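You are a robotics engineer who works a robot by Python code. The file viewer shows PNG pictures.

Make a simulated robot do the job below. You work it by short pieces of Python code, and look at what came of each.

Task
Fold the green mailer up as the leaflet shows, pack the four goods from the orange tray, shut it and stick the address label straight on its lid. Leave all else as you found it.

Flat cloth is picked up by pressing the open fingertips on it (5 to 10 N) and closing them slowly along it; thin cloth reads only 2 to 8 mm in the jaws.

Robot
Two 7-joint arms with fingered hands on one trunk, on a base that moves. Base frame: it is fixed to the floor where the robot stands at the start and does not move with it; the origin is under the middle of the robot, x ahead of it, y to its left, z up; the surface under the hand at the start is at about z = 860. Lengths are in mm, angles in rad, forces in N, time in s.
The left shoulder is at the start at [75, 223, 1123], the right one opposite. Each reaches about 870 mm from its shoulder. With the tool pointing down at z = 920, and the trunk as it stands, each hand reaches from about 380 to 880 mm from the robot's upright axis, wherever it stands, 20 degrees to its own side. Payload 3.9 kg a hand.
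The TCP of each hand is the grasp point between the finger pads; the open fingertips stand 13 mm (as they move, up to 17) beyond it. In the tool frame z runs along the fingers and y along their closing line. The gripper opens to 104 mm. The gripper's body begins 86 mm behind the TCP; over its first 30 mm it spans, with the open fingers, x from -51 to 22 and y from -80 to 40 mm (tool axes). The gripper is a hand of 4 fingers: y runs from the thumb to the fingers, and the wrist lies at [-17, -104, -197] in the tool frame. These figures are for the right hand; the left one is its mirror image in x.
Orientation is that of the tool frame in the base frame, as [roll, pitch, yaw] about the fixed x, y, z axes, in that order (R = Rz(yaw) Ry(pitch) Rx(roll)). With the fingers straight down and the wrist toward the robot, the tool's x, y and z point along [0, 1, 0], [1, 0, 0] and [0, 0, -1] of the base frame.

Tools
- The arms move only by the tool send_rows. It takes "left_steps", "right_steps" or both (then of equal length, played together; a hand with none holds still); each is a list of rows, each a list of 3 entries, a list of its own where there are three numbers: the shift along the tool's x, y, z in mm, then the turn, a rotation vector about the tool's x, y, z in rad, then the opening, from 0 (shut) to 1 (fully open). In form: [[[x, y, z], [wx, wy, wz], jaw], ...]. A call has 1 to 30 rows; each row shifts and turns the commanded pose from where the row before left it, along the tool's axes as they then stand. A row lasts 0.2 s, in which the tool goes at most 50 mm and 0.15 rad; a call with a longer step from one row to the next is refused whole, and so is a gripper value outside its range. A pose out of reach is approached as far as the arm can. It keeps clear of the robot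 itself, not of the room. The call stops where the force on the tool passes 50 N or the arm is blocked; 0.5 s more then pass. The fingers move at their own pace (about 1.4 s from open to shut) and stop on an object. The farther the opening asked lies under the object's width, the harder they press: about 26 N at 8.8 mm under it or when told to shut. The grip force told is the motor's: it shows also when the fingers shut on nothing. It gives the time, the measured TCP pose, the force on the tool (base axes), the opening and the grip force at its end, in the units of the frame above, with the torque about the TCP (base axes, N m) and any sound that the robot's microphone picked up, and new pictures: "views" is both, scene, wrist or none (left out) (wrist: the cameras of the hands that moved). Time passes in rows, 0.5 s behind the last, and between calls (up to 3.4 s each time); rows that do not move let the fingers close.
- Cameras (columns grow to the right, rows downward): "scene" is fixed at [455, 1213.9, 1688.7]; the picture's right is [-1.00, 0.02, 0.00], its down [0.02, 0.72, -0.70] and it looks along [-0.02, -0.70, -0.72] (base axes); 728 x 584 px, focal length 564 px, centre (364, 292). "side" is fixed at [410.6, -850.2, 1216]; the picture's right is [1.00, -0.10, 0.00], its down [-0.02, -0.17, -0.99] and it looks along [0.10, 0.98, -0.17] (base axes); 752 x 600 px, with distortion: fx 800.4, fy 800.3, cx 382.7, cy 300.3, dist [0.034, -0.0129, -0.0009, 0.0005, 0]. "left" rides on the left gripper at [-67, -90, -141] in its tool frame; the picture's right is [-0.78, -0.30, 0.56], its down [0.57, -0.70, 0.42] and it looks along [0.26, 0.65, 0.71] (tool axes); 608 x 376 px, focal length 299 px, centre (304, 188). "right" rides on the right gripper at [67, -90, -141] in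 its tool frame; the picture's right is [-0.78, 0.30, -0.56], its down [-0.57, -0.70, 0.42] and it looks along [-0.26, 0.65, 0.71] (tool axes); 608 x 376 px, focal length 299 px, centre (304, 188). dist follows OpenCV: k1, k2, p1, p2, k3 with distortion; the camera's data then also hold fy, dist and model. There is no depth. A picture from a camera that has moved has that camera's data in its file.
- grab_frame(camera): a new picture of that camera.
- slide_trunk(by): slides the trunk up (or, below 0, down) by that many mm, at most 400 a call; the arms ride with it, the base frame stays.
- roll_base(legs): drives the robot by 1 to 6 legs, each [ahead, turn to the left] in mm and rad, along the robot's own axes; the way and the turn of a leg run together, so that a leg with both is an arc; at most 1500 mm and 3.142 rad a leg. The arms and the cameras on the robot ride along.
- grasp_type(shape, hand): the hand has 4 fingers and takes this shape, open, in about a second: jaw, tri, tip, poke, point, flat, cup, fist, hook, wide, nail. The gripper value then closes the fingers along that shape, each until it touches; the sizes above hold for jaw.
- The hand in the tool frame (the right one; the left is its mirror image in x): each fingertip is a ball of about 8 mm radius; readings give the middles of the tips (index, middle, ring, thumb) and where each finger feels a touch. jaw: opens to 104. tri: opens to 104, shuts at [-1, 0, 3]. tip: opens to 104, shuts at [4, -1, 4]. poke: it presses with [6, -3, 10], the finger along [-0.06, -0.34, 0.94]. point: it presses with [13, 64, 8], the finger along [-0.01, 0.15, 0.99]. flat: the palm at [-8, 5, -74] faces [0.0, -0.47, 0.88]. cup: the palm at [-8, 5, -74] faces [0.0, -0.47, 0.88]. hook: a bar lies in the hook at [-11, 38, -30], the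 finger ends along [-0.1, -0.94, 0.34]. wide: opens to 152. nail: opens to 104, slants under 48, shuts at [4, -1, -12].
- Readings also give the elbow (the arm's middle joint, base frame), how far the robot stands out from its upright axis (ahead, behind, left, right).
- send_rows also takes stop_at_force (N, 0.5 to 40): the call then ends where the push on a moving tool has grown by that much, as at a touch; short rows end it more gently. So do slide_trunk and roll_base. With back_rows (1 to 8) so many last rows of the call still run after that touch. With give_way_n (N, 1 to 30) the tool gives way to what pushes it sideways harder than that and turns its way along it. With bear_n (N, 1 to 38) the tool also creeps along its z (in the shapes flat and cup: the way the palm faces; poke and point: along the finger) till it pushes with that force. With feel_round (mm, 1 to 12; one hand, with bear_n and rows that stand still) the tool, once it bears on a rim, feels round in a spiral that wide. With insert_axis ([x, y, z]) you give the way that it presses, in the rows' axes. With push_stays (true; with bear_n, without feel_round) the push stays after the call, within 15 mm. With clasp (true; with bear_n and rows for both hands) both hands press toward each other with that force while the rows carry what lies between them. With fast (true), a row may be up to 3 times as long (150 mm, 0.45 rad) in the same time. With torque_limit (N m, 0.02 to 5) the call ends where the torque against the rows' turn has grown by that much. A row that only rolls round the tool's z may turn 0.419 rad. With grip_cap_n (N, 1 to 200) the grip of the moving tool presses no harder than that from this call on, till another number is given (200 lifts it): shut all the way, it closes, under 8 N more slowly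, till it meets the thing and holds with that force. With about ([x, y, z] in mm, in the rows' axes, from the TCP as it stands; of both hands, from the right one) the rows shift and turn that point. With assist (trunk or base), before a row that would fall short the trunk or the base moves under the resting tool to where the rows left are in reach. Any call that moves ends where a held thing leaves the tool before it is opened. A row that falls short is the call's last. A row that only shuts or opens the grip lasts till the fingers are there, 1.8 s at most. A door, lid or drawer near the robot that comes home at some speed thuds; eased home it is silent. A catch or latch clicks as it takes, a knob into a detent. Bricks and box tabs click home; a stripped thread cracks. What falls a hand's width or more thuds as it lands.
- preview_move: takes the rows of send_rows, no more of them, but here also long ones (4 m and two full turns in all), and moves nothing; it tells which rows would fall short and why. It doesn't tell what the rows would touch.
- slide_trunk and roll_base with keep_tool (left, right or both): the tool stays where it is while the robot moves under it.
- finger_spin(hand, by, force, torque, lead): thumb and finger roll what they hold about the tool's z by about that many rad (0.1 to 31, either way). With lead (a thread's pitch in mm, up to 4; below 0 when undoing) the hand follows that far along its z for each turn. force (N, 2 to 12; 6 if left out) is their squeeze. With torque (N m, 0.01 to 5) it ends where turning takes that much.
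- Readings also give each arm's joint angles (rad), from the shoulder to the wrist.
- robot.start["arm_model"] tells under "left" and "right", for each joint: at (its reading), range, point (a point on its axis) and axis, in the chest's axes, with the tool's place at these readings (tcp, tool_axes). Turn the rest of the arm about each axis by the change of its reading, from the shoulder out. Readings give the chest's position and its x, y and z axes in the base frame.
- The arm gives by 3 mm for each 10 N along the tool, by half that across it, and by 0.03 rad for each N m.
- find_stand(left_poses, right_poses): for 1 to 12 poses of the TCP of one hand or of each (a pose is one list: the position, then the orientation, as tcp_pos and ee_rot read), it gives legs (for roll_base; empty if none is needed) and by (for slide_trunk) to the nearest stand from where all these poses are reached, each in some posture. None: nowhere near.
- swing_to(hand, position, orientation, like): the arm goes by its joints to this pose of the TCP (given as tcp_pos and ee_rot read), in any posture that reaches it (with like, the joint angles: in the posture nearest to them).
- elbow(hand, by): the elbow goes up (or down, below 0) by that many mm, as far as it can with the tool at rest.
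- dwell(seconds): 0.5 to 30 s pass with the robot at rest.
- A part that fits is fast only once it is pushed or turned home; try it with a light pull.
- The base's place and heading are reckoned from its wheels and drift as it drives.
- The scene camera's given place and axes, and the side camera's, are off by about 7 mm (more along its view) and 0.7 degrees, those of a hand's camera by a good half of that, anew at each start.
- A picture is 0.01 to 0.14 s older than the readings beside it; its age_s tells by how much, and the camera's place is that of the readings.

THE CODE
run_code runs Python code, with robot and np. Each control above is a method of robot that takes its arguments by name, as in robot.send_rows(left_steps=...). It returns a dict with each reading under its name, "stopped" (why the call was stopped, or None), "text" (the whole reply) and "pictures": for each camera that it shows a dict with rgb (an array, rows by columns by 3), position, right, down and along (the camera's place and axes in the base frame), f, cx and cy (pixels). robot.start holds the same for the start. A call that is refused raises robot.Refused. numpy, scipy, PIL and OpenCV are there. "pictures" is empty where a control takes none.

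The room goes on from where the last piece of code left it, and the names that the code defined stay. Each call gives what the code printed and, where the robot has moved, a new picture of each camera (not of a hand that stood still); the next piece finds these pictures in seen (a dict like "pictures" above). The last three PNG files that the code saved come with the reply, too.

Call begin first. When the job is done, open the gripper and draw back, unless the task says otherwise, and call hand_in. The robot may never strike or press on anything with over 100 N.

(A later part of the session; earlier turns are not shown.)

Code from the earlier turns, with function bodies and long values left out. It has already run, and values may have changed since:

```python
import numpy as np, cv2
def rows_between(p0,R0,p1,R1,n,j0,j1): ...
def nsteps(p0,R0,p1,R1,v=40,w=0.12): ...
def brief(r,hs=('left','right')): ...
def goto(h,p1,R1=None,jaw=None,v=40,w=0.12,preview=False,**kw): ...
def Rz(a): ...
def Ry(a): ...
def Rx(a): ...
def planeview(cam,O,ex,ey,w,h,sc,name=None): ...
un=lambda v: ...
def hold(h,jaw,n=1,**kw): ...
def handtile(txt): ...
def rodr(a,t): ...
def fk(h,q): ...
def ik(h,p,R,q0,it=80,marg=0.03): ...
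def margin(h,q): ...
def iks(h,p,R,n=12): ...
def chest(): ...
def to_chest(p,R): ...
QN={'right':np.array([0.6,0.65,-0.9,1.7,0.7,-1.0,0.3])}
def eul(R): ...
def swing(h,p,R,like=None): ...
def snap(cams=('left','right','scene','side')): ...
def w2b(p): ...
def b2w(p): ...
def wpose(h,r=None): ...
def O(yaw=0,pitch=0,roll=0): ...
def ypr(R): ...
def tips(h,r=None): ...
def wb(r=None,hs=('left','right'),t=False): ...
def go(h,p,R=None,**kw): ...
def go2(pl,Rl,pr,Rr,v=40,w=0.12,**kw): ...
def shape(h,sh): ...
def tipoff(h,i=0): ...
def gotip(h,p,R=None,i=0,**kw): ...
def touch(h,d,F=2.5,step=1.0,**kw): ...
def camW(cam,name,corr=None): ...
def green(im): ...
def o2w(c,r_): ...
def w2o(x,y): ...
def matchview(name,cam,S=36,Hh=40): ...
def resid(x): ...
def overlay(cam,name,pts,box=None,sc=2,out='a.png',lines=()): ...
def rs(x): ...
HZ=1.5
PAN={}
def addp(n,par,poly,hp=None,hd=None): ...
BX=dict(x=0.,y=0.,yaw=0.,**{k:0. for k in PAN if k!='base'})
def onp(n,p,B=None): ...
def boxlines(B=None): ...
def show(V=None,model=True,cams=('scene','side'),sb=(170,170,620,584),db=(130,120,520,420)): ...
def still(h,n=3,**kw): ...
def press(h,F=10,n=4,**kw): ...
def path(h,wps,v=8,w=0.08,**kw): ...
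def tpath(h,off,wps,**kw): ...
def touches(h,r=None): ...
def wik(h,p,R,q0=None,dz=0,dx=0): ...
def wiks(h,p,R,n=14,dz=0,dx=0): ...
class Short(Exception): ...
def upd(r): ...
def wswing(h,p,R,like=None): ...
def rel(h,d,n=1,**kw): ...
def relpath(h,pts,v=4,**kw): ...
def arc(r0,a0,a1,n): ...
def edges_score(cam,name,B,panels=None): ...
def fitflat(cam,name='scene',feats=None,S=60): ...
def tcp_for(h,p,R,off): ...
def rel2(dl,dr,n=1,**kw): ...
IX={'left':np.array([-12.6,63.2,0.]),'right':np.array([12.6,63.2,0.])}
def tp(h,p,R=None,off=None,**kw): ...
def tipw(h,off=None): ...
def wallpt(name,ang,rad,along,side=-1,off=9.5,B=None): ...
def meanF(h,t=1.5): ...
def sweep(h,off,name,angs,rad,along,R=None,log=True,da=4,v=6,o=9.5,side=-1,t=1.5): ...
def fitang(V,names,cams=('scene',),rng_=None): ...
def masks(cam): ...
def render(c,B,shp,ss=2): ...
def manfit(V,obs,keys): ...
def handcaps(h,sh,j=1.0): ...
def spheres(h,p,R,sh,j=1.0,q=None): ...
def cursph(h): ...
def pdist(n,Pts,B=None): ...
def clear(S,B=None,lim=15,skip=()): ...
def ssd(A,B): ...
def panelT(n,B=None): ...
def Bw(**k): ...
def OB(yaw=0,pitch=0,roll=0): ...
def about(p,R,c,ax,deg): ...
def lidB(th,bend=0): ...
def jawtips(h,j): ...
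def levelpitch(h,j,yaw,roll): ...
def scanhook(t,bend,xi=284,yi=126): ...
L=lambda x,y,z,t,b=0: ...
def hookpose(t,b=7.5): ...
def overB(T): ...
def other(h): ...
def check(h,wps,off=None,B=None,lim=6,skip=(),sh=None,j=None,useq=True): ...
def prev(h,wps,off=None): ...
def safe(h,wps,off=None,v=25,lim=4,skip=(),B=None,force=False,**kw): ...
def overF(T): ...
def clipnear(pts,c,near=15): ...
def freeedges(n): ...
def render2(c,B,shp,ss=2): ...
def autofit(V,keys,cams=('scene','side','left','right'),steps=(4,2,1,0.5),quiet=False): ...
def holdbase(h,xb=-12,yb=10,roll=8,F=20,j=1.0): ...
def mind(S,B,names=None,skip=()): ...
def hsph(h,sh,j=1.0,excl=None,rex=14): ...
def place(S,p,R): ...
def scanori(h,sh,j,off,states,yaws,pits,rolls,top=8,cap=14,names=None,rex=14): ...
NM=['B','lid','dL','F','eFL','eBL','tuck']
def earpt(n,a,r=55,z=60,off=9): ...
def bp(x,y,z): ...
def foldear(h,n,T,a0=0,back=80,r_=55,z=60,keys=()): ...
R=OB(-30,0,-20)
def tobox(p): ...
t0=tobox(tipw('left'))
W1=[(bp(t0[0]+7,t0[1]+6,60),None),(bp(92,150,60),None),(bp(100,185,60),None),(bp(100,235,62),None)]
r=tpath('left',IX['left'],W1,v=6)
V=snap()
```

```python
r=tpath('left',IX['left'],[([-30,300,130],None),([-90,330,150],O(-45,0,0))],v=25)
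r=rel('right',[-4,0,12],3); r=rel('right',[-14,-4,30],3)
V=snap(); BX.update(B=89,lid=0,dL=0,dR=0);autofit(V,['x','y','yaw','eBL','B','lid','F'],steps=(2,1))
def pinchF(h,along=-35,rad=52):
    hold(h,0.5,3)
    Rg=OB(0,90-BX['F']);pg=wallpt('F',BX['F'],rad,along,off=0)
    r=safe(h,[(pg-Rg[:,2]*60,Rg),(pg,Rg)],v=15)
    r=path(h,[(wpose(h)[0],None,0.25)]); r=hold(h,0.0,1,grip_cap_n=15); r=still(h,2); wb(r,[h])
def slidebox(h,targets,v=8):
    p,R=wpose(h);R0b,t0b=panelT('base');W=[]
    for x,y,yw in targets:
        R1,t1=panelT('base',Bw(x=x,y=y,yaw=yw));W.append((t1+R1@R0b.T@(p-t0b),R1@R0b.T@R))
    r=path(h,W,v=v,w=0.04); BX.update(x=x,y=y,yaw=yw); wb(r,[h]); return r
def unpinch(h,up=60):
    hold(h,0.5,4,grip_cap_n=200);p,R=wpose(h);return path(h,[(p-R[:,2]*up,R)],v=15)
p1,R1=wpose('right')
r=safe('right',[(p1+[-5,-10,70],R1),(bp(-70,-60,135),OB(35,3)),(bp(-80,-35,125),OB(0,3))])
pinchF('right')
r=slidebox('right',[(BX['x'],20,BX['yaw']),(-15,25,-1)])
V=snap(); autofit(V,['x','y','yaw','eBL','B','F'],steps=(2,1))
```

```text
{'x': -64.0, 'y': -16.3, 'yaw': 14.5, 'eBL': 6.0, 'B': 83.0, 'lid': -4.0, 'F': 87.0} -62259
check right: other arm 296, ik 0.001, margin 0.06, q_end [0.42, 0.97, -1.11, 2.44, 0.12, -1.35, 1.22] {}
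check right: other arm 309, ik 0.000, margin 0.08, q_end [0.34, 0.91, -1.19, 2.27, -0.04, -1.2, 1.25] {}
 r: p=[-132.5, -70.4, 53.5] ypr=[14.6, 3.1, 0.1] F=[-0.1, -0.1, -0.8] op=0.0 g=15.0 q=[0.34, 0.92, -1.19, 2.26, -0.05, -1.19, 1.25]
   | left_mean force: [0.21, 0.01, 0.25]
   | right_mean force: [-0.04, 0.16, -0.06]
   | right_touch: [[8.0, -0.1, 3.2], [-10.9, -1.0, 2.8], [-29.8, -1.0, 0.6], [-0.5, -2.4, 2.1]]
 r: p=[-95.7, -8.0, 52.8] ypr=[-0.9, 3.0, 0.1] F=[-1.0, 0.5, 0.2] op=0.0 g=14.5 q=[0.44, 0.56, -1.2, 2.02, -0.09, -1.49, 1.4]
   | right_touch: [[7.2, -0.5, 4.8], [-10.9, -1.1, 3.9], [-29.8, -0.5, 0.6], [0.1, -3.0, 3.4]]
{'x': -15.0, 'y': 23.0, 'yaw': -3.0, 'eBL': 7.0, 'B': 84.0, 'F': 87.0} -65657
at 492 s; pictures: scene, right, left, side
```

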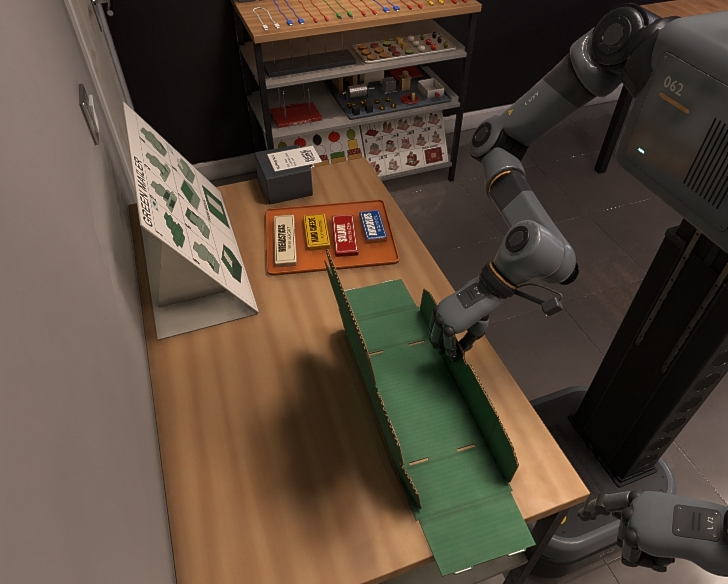

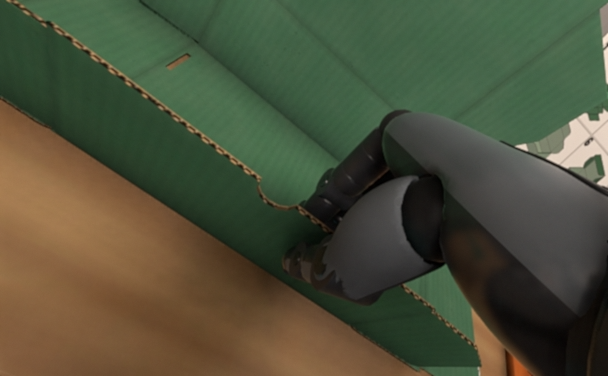

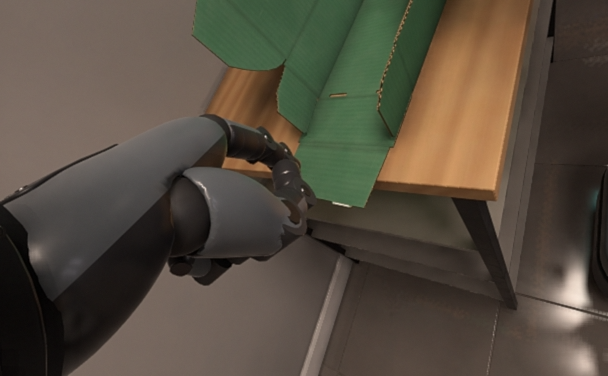

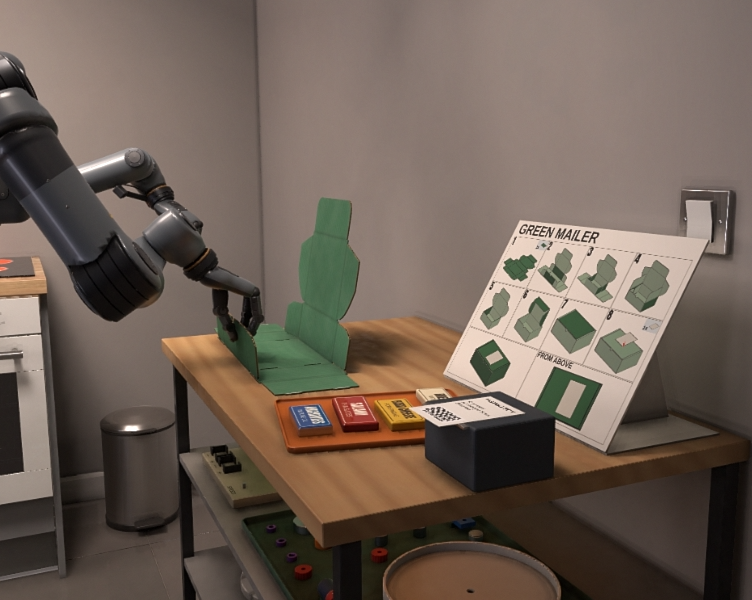

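```python
r=slidebox('right',[(-15,25,-0.5)])
unpinch('right',65); hold('right',1.0,3)
V=snap(); autofit(V,['x','y','yaw','eBL','B','lid','F'],steps=(2,1))
p,R=holdbase('right',-8,20)
r=safe('right',[(bp(-45,-35,125),OB(45,2,-4)),(p+[0,0,100],R),(p+[0,0,12],R)])
r=touch('right',[0,0,-16],F=3); r=press('right',24,6); wb(r,['right'])
for n,extra in(('eBL',{}),('eFL',{'eBL':95})):
    st=[(earpt(n,a,58,22,B0) if False else earpt(n,a,58,22),Bw(**{n:a},**extra)) for a in (135,0,45,90,115)]
    print(n,[tuple(float(x) for x in o) for o in scanori('left','point',1.0,IX['left'],st,range(-120,1,15),(-15,0,15,25),(-45,-30,-15,0,15,30),names=NM,rex=25)])
```

```text
r: p=[-94.4, -11.2, 52.2] ypr=[1.4, 3.0, -0.0] F=[-0.3, -0.0, 0.3] op=0.0 g=14.9 q=[0.44, 0.58, -1.2, 2.03, -0.07, -1.45, 1.37]
   | right_touch: [[7.7, -0.6, 4.9], [-11.2, -1.3, 2.5], [-28.2, -1.7, -0.5], [-0.1, -2.8, 3.1]]
{'x': -14.0, 'y': 21.0, 'yaw': -2.8, 'eBL': 6.0, 'B': 84.0, 'lid': -4.0, 'F': 84.0} -65896
check right: other arm 272, ik 0.001, margin 0.31, q_end [0.86, 0.8, -1.23, 1.71, 1.37, -0.68, -0.63] {}
 r: p=[-9.1, -14.2, 10.0] ypr=[87.3, 3.2, -8.6] F=[-3.4, -0.5, 21.9] op=97.8 g=0.0 q=[0.83, 0.74, -1.21, 1.64, 1.36, -0.67, -0.68]
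   | left_mean force: [-0.02, -0.11, -0.09]
   | right_mean force: [-2.22, -0.63, 17.54]
   | right_touch: [[12.7, 58.7, 8.6], [-6.5, 64.0, 11.9], -, [0.7, -64.0, 4.7]]
eBL [(5.4, -30.0, -15.0, -45.0, 0.67, 37.0), (2.2, -30.0, -15.0, -30.0, 0.8, 37.0), (1.2, -45.0, 0.0, -30.0, 0.72, 37.0), (1.6, -15.0, -15.0, -45.0, 0.81, 37.0), (0.9, -45.0, -15.0, -30.0, 0.63, 37.0), (0.3, -45.0, -15.0, -15.0, 0.8, 37.0), (0.4, -30.0, 0.0, -45.0, 0.77, 37.0), (0.0, -75.0, 25.0, 30.0, 0.74, 37.0)]
eFL [(4.6, -60.0, 25.0, 0.0, 0.56, 41.0), (5.2, -105.0, 25.0, 30.0, 0.56, 41.0), (4.8, -105.0, 15.0, 30.0, 0.59, 41.0), (3.6, -75.0, 25.0, 15.0, 0.42, 41.0), (3.0, -90.0, 25.0, 15.0, 0.57, 41.0), (1.8, -60.0, 15.0, 0.0, 0.62, 41.0), (2.5, -90.0, 25.0, 30.0, 0.53, 41.0), (1.8, -90.0, 15.0, 15.0, 0.68, 41.0)]
at 508 s; pictures: scene, right, side
```

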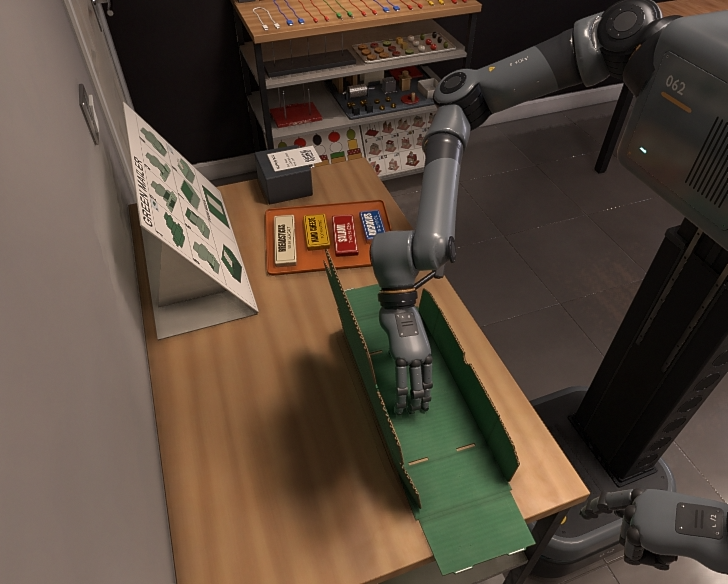

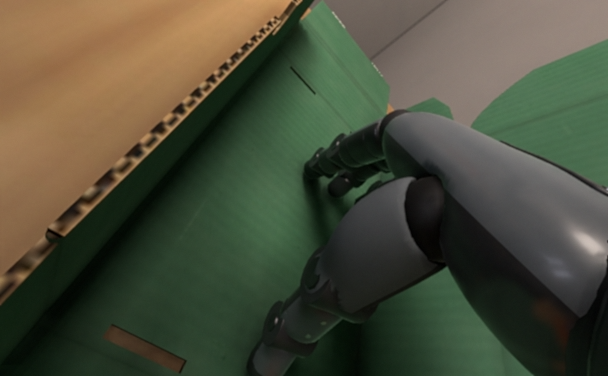

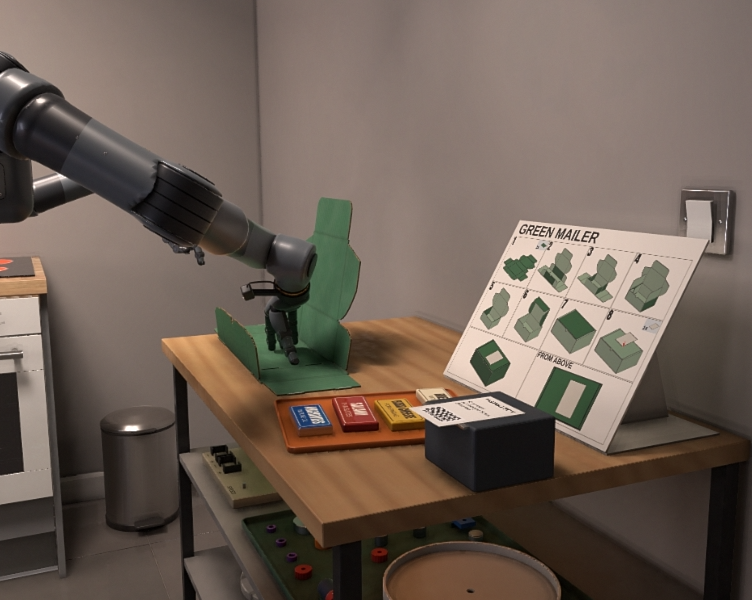

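```python
def dpori(h,sh,j,off,states,yaws,pits,rolls,names=None,rex=25,cap=9,wrot=0.02,start=None):
    S0=hsph(h,sh,j,off,rex);SO=cursph(other(h))
    G=[(y,p,r) for y in yaws for p in pits for r in rolls];RS=np.array([OB(*g) for g in G])
    ang=np.degrees(np.arccos(np.clip((np.einsum('aij,bij->ab',RS,RS)-1)/2,-1,1)))
    C=[];DD=[]
    for pt,B in states:
        P=np.einsum('gij,nj->gni',RS,S0[:,:3]-off)+pt;flat=P.reshape(-1,3)
        d=np.min([pdist(n,flat,B) for n in (PAN if names is None else names)],0)
        d=np.minimum(d,np.where((flat[:,1]<275)&(flat[:,0]>-195),flat[:,2]-np.where(flat[:,1]<-290,40,3),1e3)).reshape(len(G),-1)-S0[:,3]
        d=d.min(1);c=np.maximum(cap-d,0)**2*0.15+np.array([0.004*(abs(g[1]-5)+abs(g[2])) for g in G])
        for i in np.where(d>-2)[0]:
            if ssd(np.c_[P[i][::3],S0[::3,3]],SO[::2])<15: c[i]+=100
        C.append(c);DD.append(d)
    T=wrot*ang+0.002*ang**2
    cost=C[0].copy();bk=[]
    for c in C[1:]:
        M=cost[:,None]+T;bk.append(M.argmin(0));cost=M.min(0)+c
    i=int(cost.argmin());seq=[i]
    for b in bk[::-1]: i=int(b[i]);seq.append(i)
    seq=seq[::-1];q=QN[h];out=[]
    for k,i in enumerate(seq):
        q,e=wik(h,states[k][0]-RS[i]@off,RS[i],q);out.append(G[i]);print('  ',k,G[i],round(DD[k][i],1),round(e,3),round(margin(h,q),2),round(mind(spheres(h,states[k][0]-RS[i]@off,RS[i],sh,j,q)[-25:],states[k][1])))
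    return out
EA=[0,20,45,70,95,115,135]
ORI={}
for n,extra in(('eBL',{'B':88}),('eFL',{'eBL':95,'F':88,'B':88})):
    B0=dict(BX);BX.update(extra)
    st=[(earpt(n,a,58,22),Bw(**{n:a})) for a in EA];print(n)
    ORI[n]=dpori('left','point',1.0,IX['left'],st,range(-130,1,10),(-10,0,10,20,30),(-40,-30,-20,-10,0,10,20,30),names=NM)
    BX.update(B0)
```

```text
eBL
   0 (-70, 0, -30) 9.2 0.197 0.38 127
   1 (-70, 0, -30) 12.0 0.14 0.38 131
   2 (-70, 10, -20) 12.7 0.0 0.48 142
   3 (-70, 10, -10) 11.3 0.0 0.7 140
   4 (-70, 10, 0) 10.6 0.0 0.91 130
   5 (-70, 10, 0) 11.0 0.0 0.93 113
   6 (-70, 10, 0) 9.0 0.0 0.94 94
eFL
   0 (-60, 20, 10) 9.2 0.0 0.58 169
   1 (-60, 20, 0) 9.7 0.0 0.68 149
   2 (-60, 20, 0) 13.8 0.0 0.68 135
   3 (-60, 20, 0) 15.0 0.0 0.69 122
   4 (-60, 20, 0) 12.9 0.0 0.72 112
   5 (-60, 20, 0) 9.2 0.0 0.76 107
   6 (-60, 20, -10) 9.0 0.0 0.56 95
at 508 s; pictures: none, as the robot has not moved
```

```python
def shoulder(h):
    c,C=chest();return b2w(c+C@np.array([80,218 if h=='left' else -218,5]))
def dpori(h,sh,j,off,states,yaws,pits,rolls,names=None,rex=25,cap=9,wrot=0.02,reach=612,pit0=5,verbose=True):
    S0=hsph(h,sh,j,off,rex);SO=cursph(other(h));SH=shoulder(h);wr=np.array([17 if h=='left' else -17,-104,-197.])
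    G=[(y,p,r) for y in yaws for p in pits for r in rolls];RS=np.array([OB(*g) for g in G])
    ang=np.degrees(np.arccos(np.clip((np.einsum('aij,bij->ab',RS,RS)-1)/2,-1,1)))
    C=[];DD=[]
    for pt,B in states:
        P=np.einsum('gij,nj->gni',RS,S0[:,:3]-off)+pt;flat=P.reshape(-1,3)
        d=np.min([pdist(n,flat,B) for n in (PAN if names is None else names)],0)
        d=np.minimum(d,np.where((flat[:,1]<275)&(flat[:,0]>-195),flat[:,2]-np.where(flat[:,1]<-290,40,3),1e3)).reshape(len(G),-1)-S0[:,3]
        d=d.min(1);c=np.maximum(cap-d,0)**2*0.15+np.array([0.004*(abs(g[1]-pit0)+abs(g[2])) for g in G])
        L_=np.linalg.norm(RS@(wr-off)+pt-SH,axis=1);c+=np.maximum(L_-reach,0)*2+np.maximum(300-L_,0)*2
        for i in np.where((d>-2)&(c<30))[0]:
            if ssd(np.c_[P[i][::3],S0[::3,3]],SO[::2])<15: c[i]+=100
        C.append(c);DD.append(d)
    T=wrot*ang+0.002*ang**2
    cost=C[0].copy();bk=[]
    for c in C[1:]:
        M=cost[:,None]+T;bk.append(M.argmin(0));cost=M.min(0)+c
    i=int(cost.argmin());seq=[i]
    for b in bk[::-1]: i=int(b[i]);seq.append(i)
    seq=seq[::-1];q=QN[h];out=[]
    for k,i in enumerate(seq):
        q,e=wik(h,states[k][0]-RS[i]@off,RS[i],q);out.append(G[i])
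        if verbose: print('  ',k,G[i],'clr',round(DD[k][i],1),'ik',round(e,3),round(margin(h,q),2),'arm',round(mind(spheres(h,states[k][0]-RS[i]@off,RS[i],sh,j,q)[-25:],states[k][1])))
    return out
n='eBL';B0=dict(BX);BX.update(B=86)
st=[(earpt(n,a,60,22),Bw(**{n:a})) for a in EA]
ORI[n]=dpori('left','point',1.0,IX['left'],st,range(-130,1,10),(-10,0,10,20,30),(-40,-30,-20,-10,0,10,20,30),names=NM)
BX.update(B0);print(shoulder('left'))
```

```text
0 (-20, -10, -40) clr 2.2 ik 0.0 0.95 arm 148
   1 (-20, -10, -40) clr 7.3 ik 0.0 0.98 arm 149
   2 (-20, -10, -40) clr 12.2 ik 0.0 1.0 arm 146
   3 (-20, -10, -40) clr 13.4 ik 0.0 0.89 arm 141
   4 (-20, -10, -40) clr 13.9 ik 0.0 0.82 arm 124
   5 (-20, -10, -40) clr 13.7 ik 0.0 0.81 arm 110
   6 (-20, -10, -40) clr 10.9 ik 0.0 0.83 arm 100
[-481.39788763  213.25864505  447.9182    ]
at 508 s; pictures: none, as the robot has not moved
```

```python
rel('right',[0,0,12],2)
r=upd(robot.slide_trunk(by=-60,keep_tool='both')); wb(r)
r=touch('right',[0,0,-16],F=3); r=press('right',24,6)
V=snap(); autofit(V,['x','y','yaw','eBL','B','lid','F'],steps=(2,1))
n='eBL'
st=[(earpt(n,a,61,25),Bw(**{n:a})) for a in EA]
ORI[n]=dpori('left','point',1.0,IX['left'],st,range(-100,11,10),(-30,-20,-10,0,10,20),(-60,-50,-40,-30,-20,-10,0,10),names=NM,reach=622)
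```

```text
l: p=[-123.5, 383.8, 149.8] ypr=[-45.4, 0.1, 0.0] F=[0.3, -0.4, 0.7] op=95.9 g=0.1 q=[-0.22, 0.96, 0.43, 2.18, 1.46, -1.46, -0.5]
 r: p=[-9.5, -13.4, 10.6] ypr=[87.1, 2.5, -8.1] F=[-0.4, 1.2, 2.9] op=99.4 g=0.1 q=[0.89, 0.83, -1.16, 1.78, 1.38, -0.76, -0.58]
   | right_touch: [[12.8, 58.1, 10.5], -, -, [1.3, -65.3, 5.6]]
{'x': -14.0, 'y': 20.0, 'yaw': -2.5, 'eBL': 6.0, 'B': 84.0, 'lid': -4.0, 'F': 84.0} -64840
   0 (-20, -20, -50) clr 6.9 ik 0.0 0.72 arm 153
   1 (-20, -20, -50) clr 9.1 ik 0.0 0.74 arm 154
   2 (-20, -20, -50) clr 13.4 ik 0.0 0.78 arm 152
   3 (-20, -20, -50) clr 17.1 ik 0.0 0.83 arm 146
   4 (-20, -20, -50) clr 17.9 ik 0.0 0.8 arm 138
   5 (-20, -20, -50) clr 16.1 ik 0.0 0.78 arm 124
   6 (-20, -20, -50) clr 10.3 ik 0.0 0.8 arm 115
at 513 s; pictures: scene, side
```

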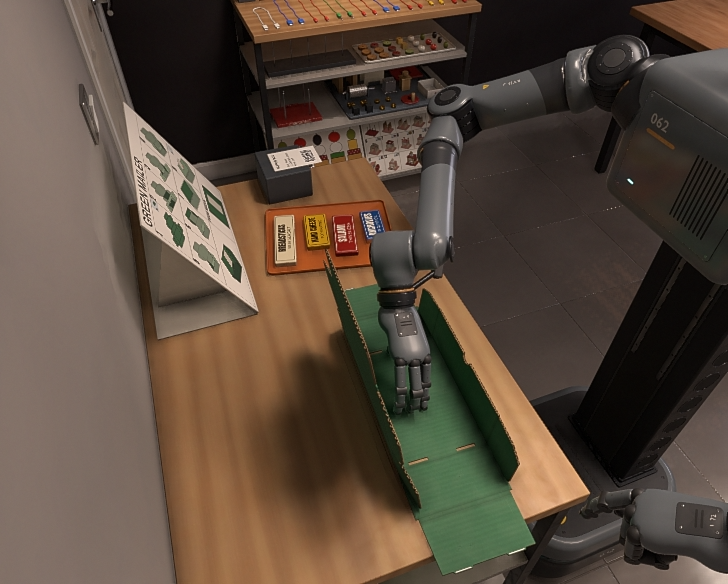

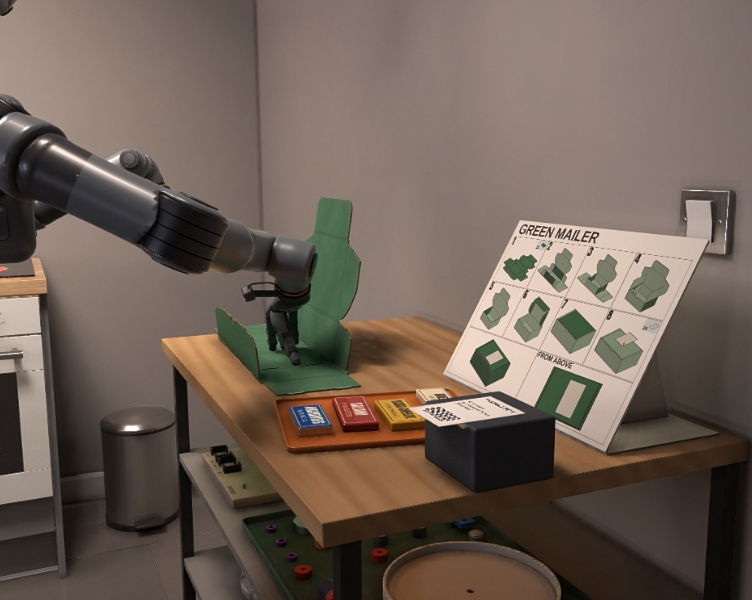

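```python
R=OB(-20,-20,-50);n='eBL'
r=safe('left',[(bp(30,290,90),R),(bp(92,235,27),R),(earpt(n,BX[n],61,25,off=13),R)],IX['left'],v=20,lim=2.5)
r=tpath('left',IX['left'],[(earpt(n,a,61,25,B_) if False else earpt(n,a,61,25),None) for a in np.arange(8,46,6)],v=5,stop_at_force=4); wb(r); print(touches('left'))
V=snap(); BX[n]=40; autofit(V,['x','y','yaw',n,'B','lid'],steps=(4,2,1))
V=show(V,cams=('hands',))
```

```text
check left: other arm 139, ik 0.001, margin 0.37, q_end [0.53, 0.65, -0.22, 1.25, 1.5, -1.45, 0.16] {}
 l: p=[-16.0, 216.0, 39.9] ypr=[-22.2, -19.9, -49.7] F=[1.0, 1.2, 0.8] op=95.9 g=0.0 q=[0.36, 0.68, -0.17, 1.51, 1.48, -1.44, 0.26]
 r: p=[-5.2, -17.1, 11.6] ypr=[87.0, 1.7, -8.8] F=[-2.7, -6.5, 25.1] op=100.1 g=0.1 q=[0.89, 0.82, -1.16, 1.77, 1.36, -0.77, -0.57]
   | left_touch: [[-17.1, 58.9, 4.8], -, -, -]
   | right_touch: [-, [-7.2, 62.3, 13.7], -, [2.1, -62.1, 7.2]]
[[32.8, 180.1, 29.2], None, None, None]
{'x': -13.0, 'y': 21.0, 'yaw': -2.2, 'eBL': 39.0, 'B': 88.0, 'lid': -1.0} -74760
at 523 s; pictures: scene, left, side, c.png
```

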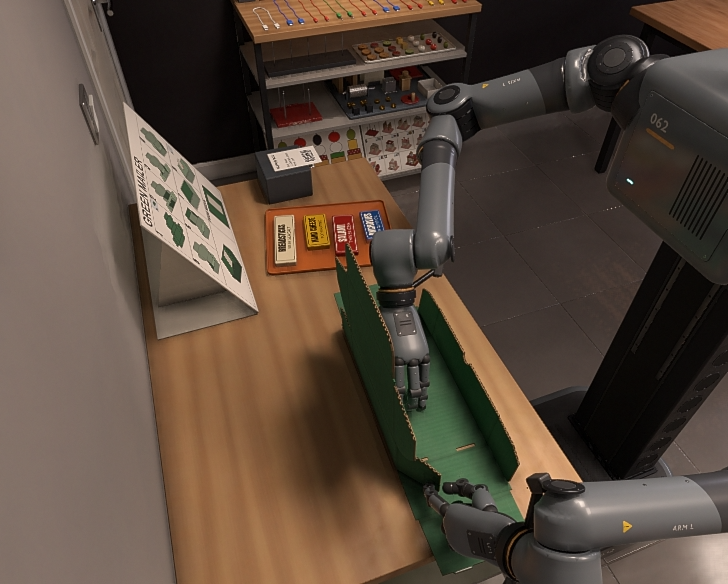

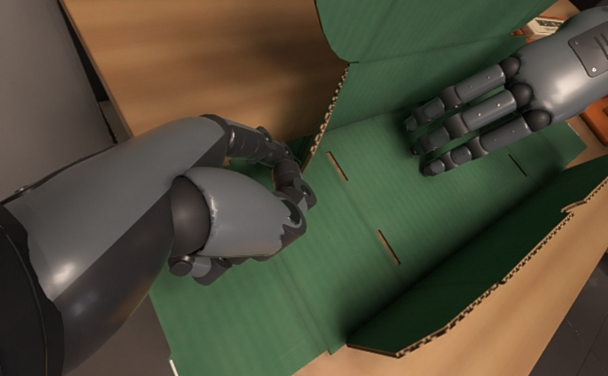

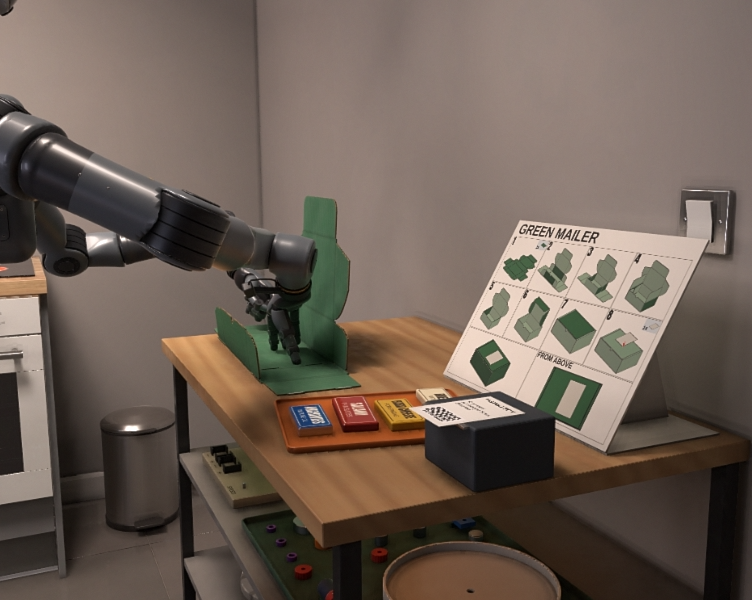

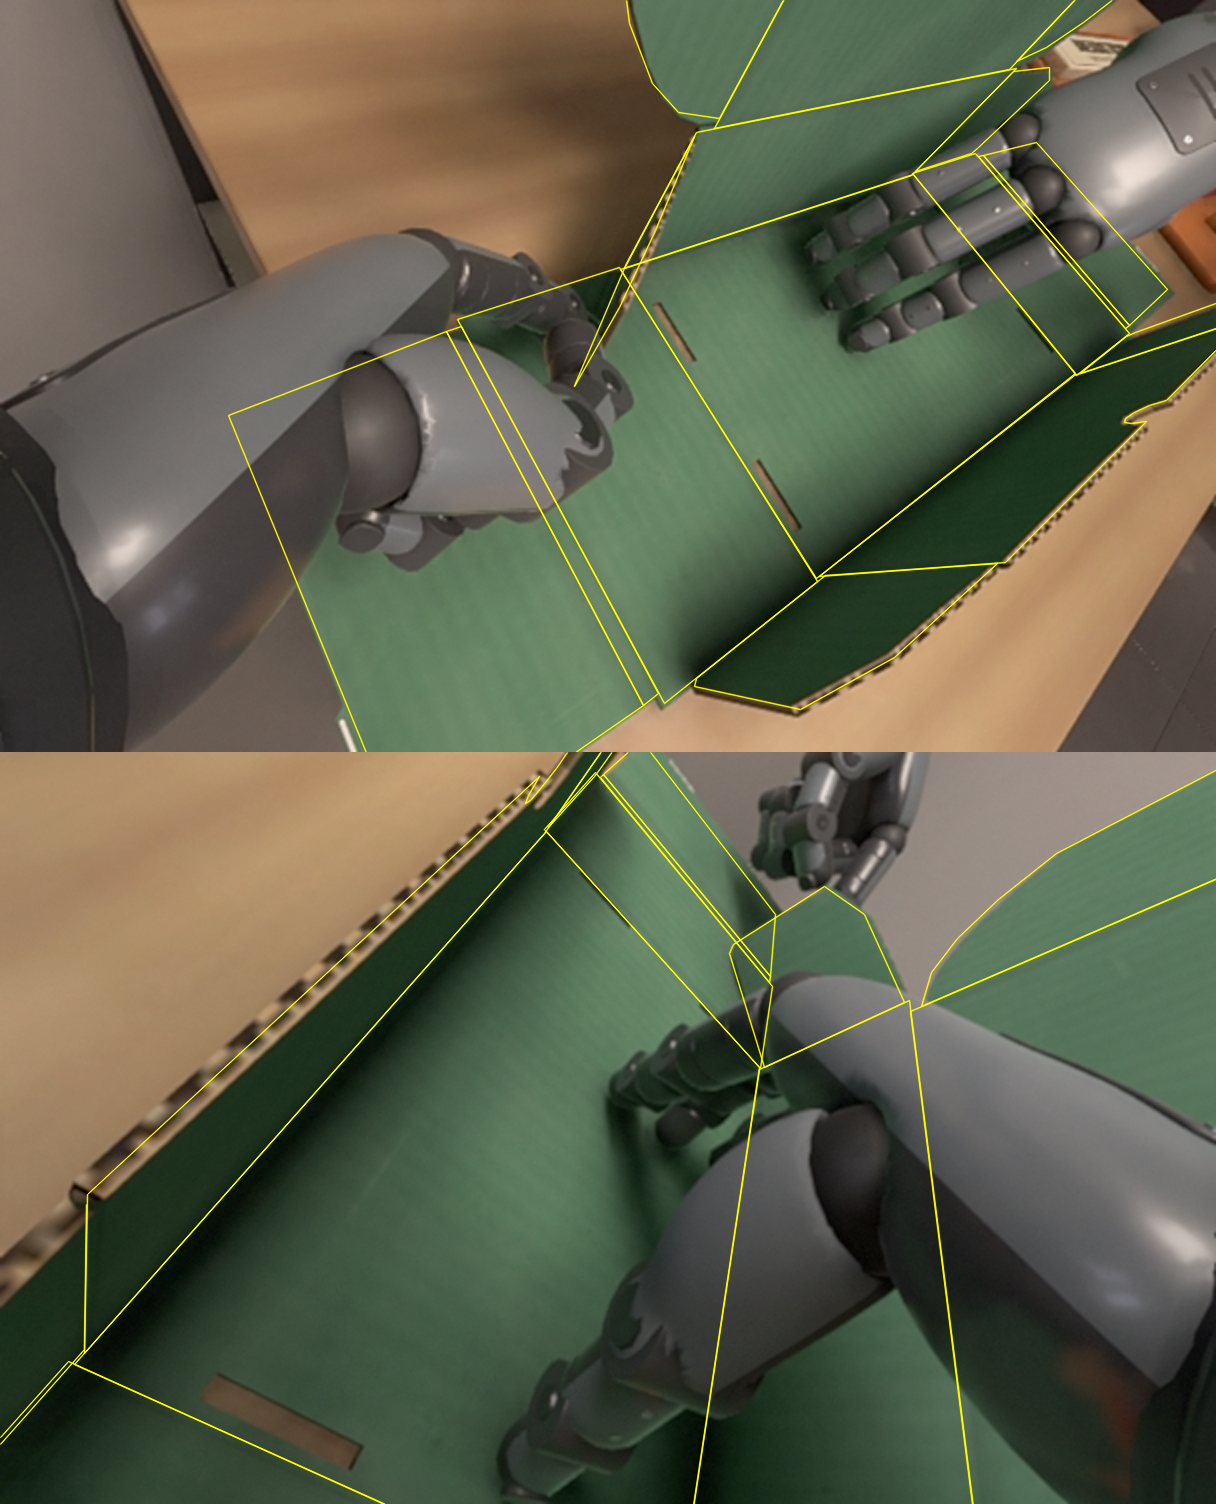

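```python
def sweepear(h,n,a0,T,r_=60,z=25,back=84,oris=None,Bs=None):
    Rf=(lambda a:None) if oris is None else (lambda a:OB(*[np.interp(a,EA,[o[k] for o in oris]) for k in range(3)]))
    r=tpath(h,IX[h],[(earpt(n,a,r_,z,8.5),Rf(a)) for a in list(np.arange(a0,T,6))+[T]],v=7,stop_at_force=4); wb(r,[h]); print(touches(h))
    if r['stopped']: raise Short('force')
    V1=snap()
    r=tpath(h,IX[h],[(earpt(n,a,r_,z,8.5),Rf(a)) for a in np.arange(T-8,back-1,-8)],v=10)
    B0=dict(BX); BX[n]=T; autofit(V1,[n,n[1]],steps=(3,1.5)); BX.update(B0)
    V=snap(); BX[n]=0.78*T-13; autofit(V,['x','y','yaw',n,n[1]]+(['lid'] if n[1]=='B' else []),steps=(4,2,1))
    return V
V=sweepear('left','eBL',48,140)
V=show(V,cams=('hands','scene'))
```

```text
l: p=[-31.7, 127.4, 38.7] ypr=[-22.3, -19.9, -49.8] F=[0.3, 1.0, 0.1] op=95.9 g=0.1 q=[0.32, 0.6, -0.28, 1.69, 1.35, -1.35, 0.45]
   | left_touch: [[-17.7, 69.2, 5.4], -, -, -]
   | right_touch: [-, [-7.1, 63.9, 11.9], -, [0.0, -63.8, 3.7]]
[[25.8, 87.0, 24.6], None, None, None]
{'eBL': 140.0, 'B': 86.5} -74195
{'x': -12.0, 'y': 21.0, 'yaw': -2.5, 'eBL': 98.2, 'B': 88.0, 'lid': -3.0} -71336
at 532 s; pictures: scene, right, left, side, a.png, c.png
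```

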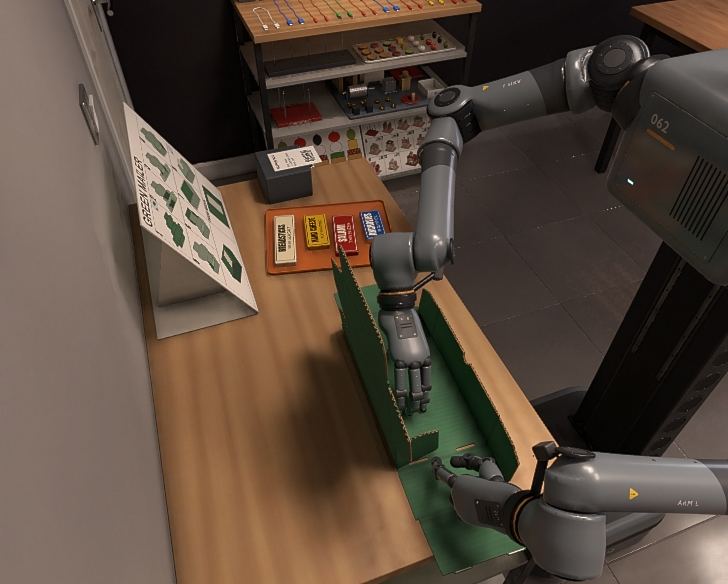

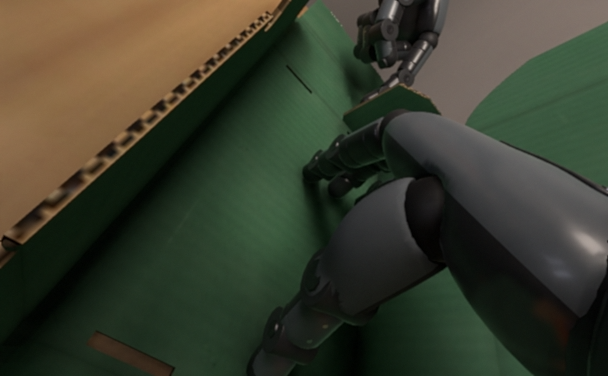

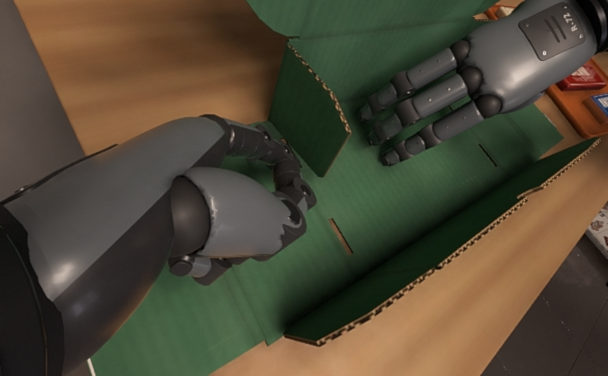

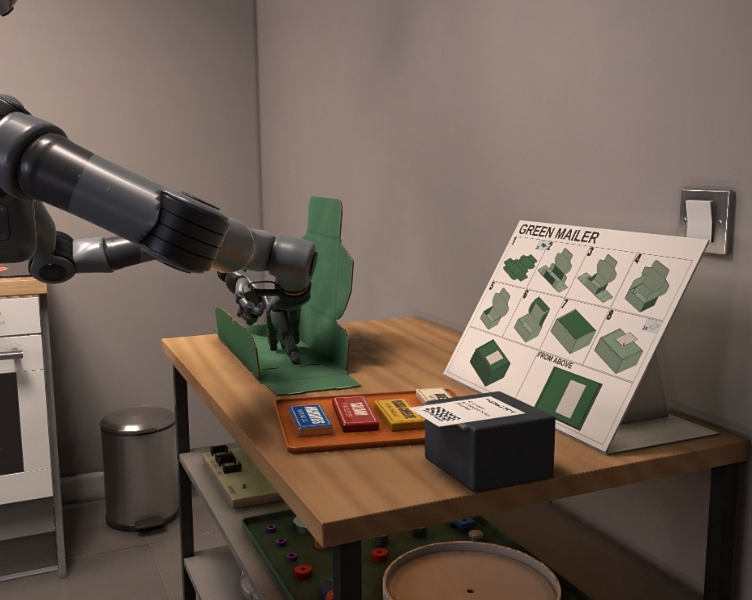

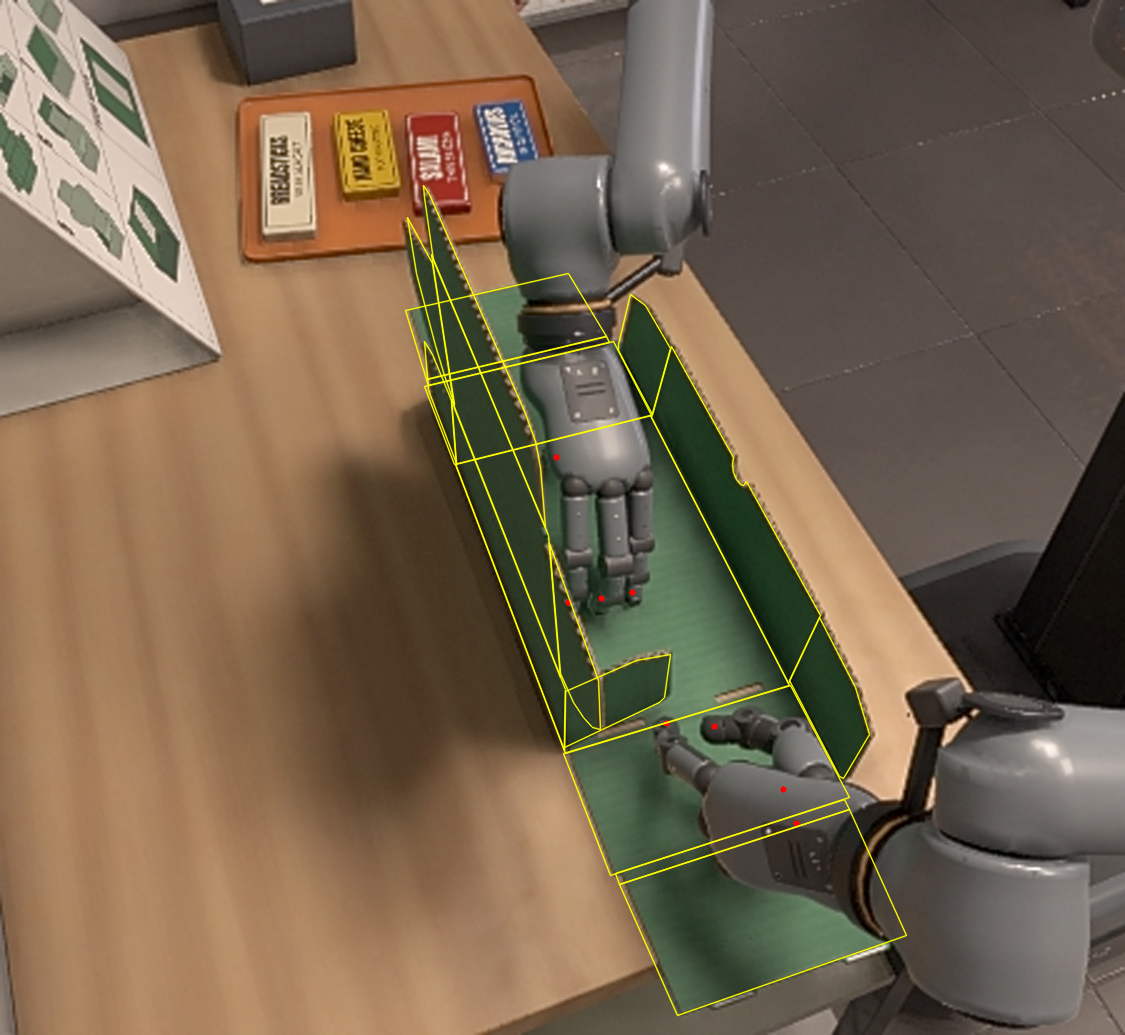

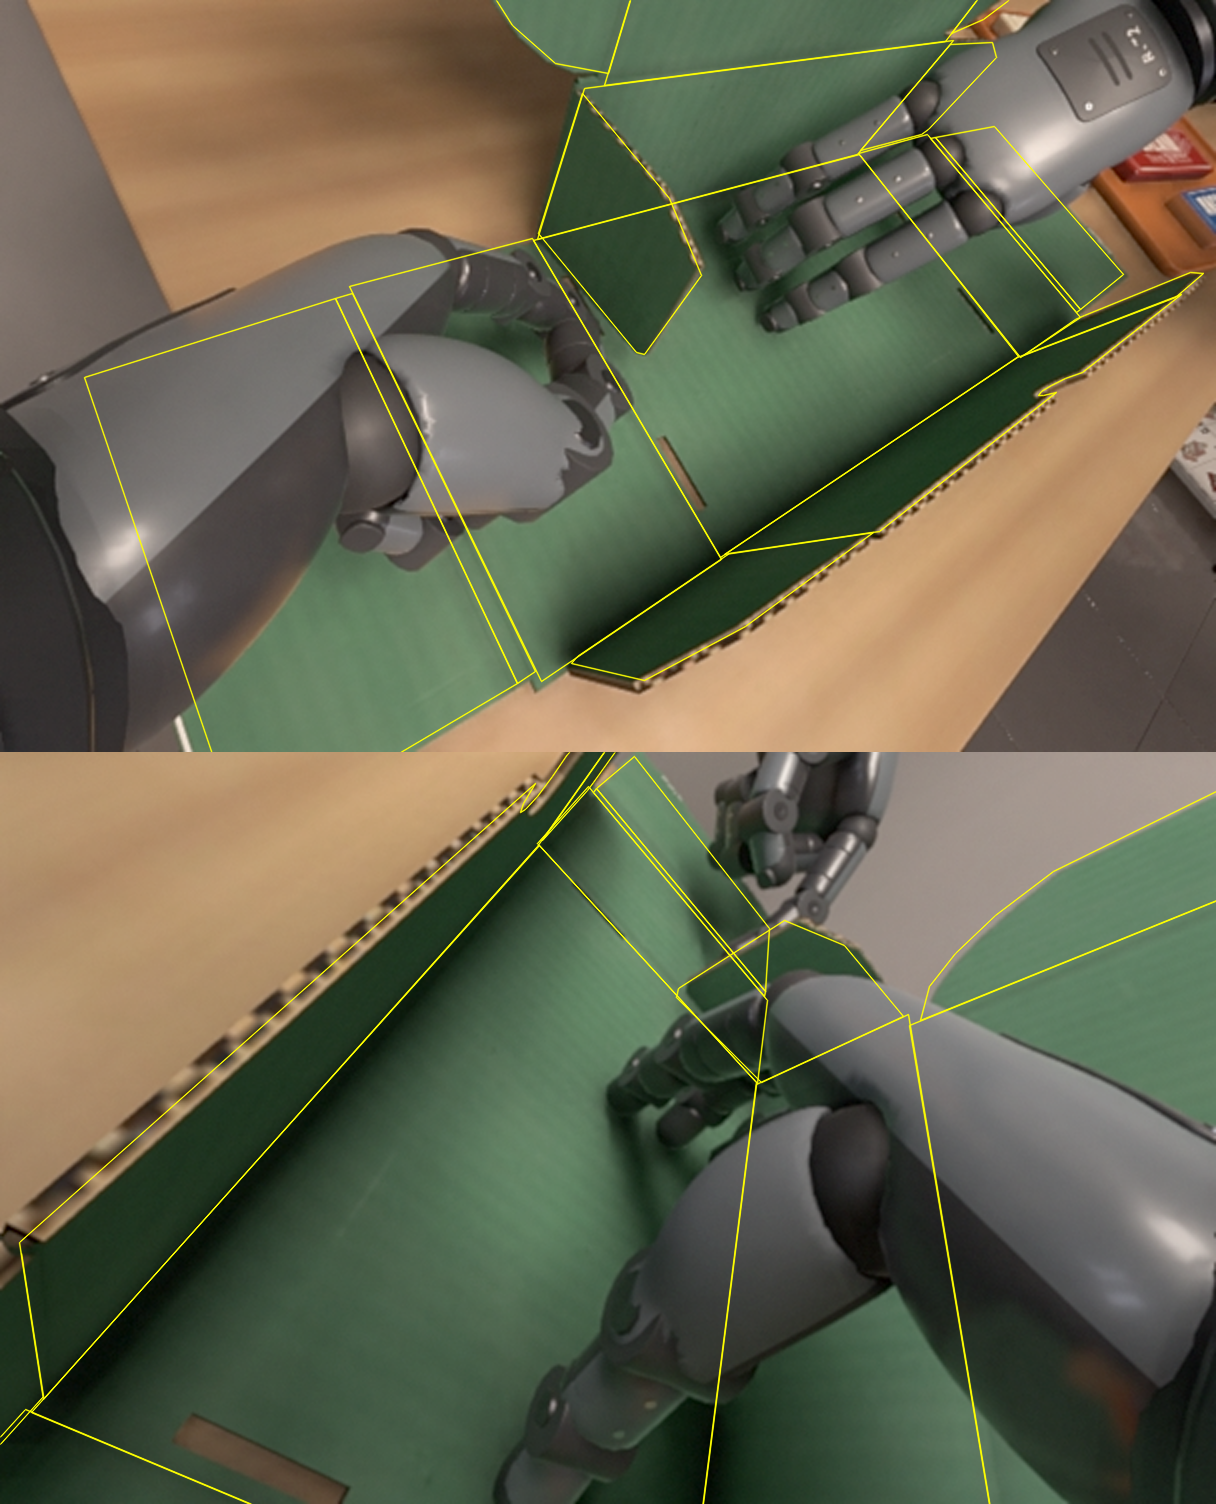

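```python
n='eFL';BX['F']=83
Rs=OB(*ORI[n][0])
r=safe('left',[(bp(25,215,40),None),(bp(-20,260,70),OB(-45,10,-10)),(bp(-100,235,45),Rs),(earpt(n,0,60,25,off=15),Rs)],IX['left'],v=20,lim=2.5)
BX['F']=85
V=sweepear('left',n,0,140,oris=ORI[n])
V=show(V,cams=('hands',))
```

```text
check left: other arm 95, ik 0.001, margin 0.39, q_end [-0.33, 0.62, 0.09, 2.12, 1.4, -1.06, -1.12] {}
 l: p=[-59.4, 156.3, 6.8] ypr=[-62.3, 20.2, -10.0] F=[1.4, 1.4, 0.9] op=95.9 g=0.0 q=[0.07, 0.59, -0.16, 1.86, 1.44, -1.19, -0.82]
   | left_touch: [[-18.3, 69.7, 6.7], -, -, -]
   | right_touch: [[15.9, 60.7, 8.9], -, -, [-0.4, -67.1, 3.8]]
[[-45.5, 88.4, 27.7], None, None, None]
{'eFL': 135.5, 'F': 80.5} -74967
{'x': -16.0, 'y': 20.0, 'yaw': -3.5, 'eFL': 92.2, 'F': 85.0} -75610
at 552 s; pictures: scene, left, side, c.png
```

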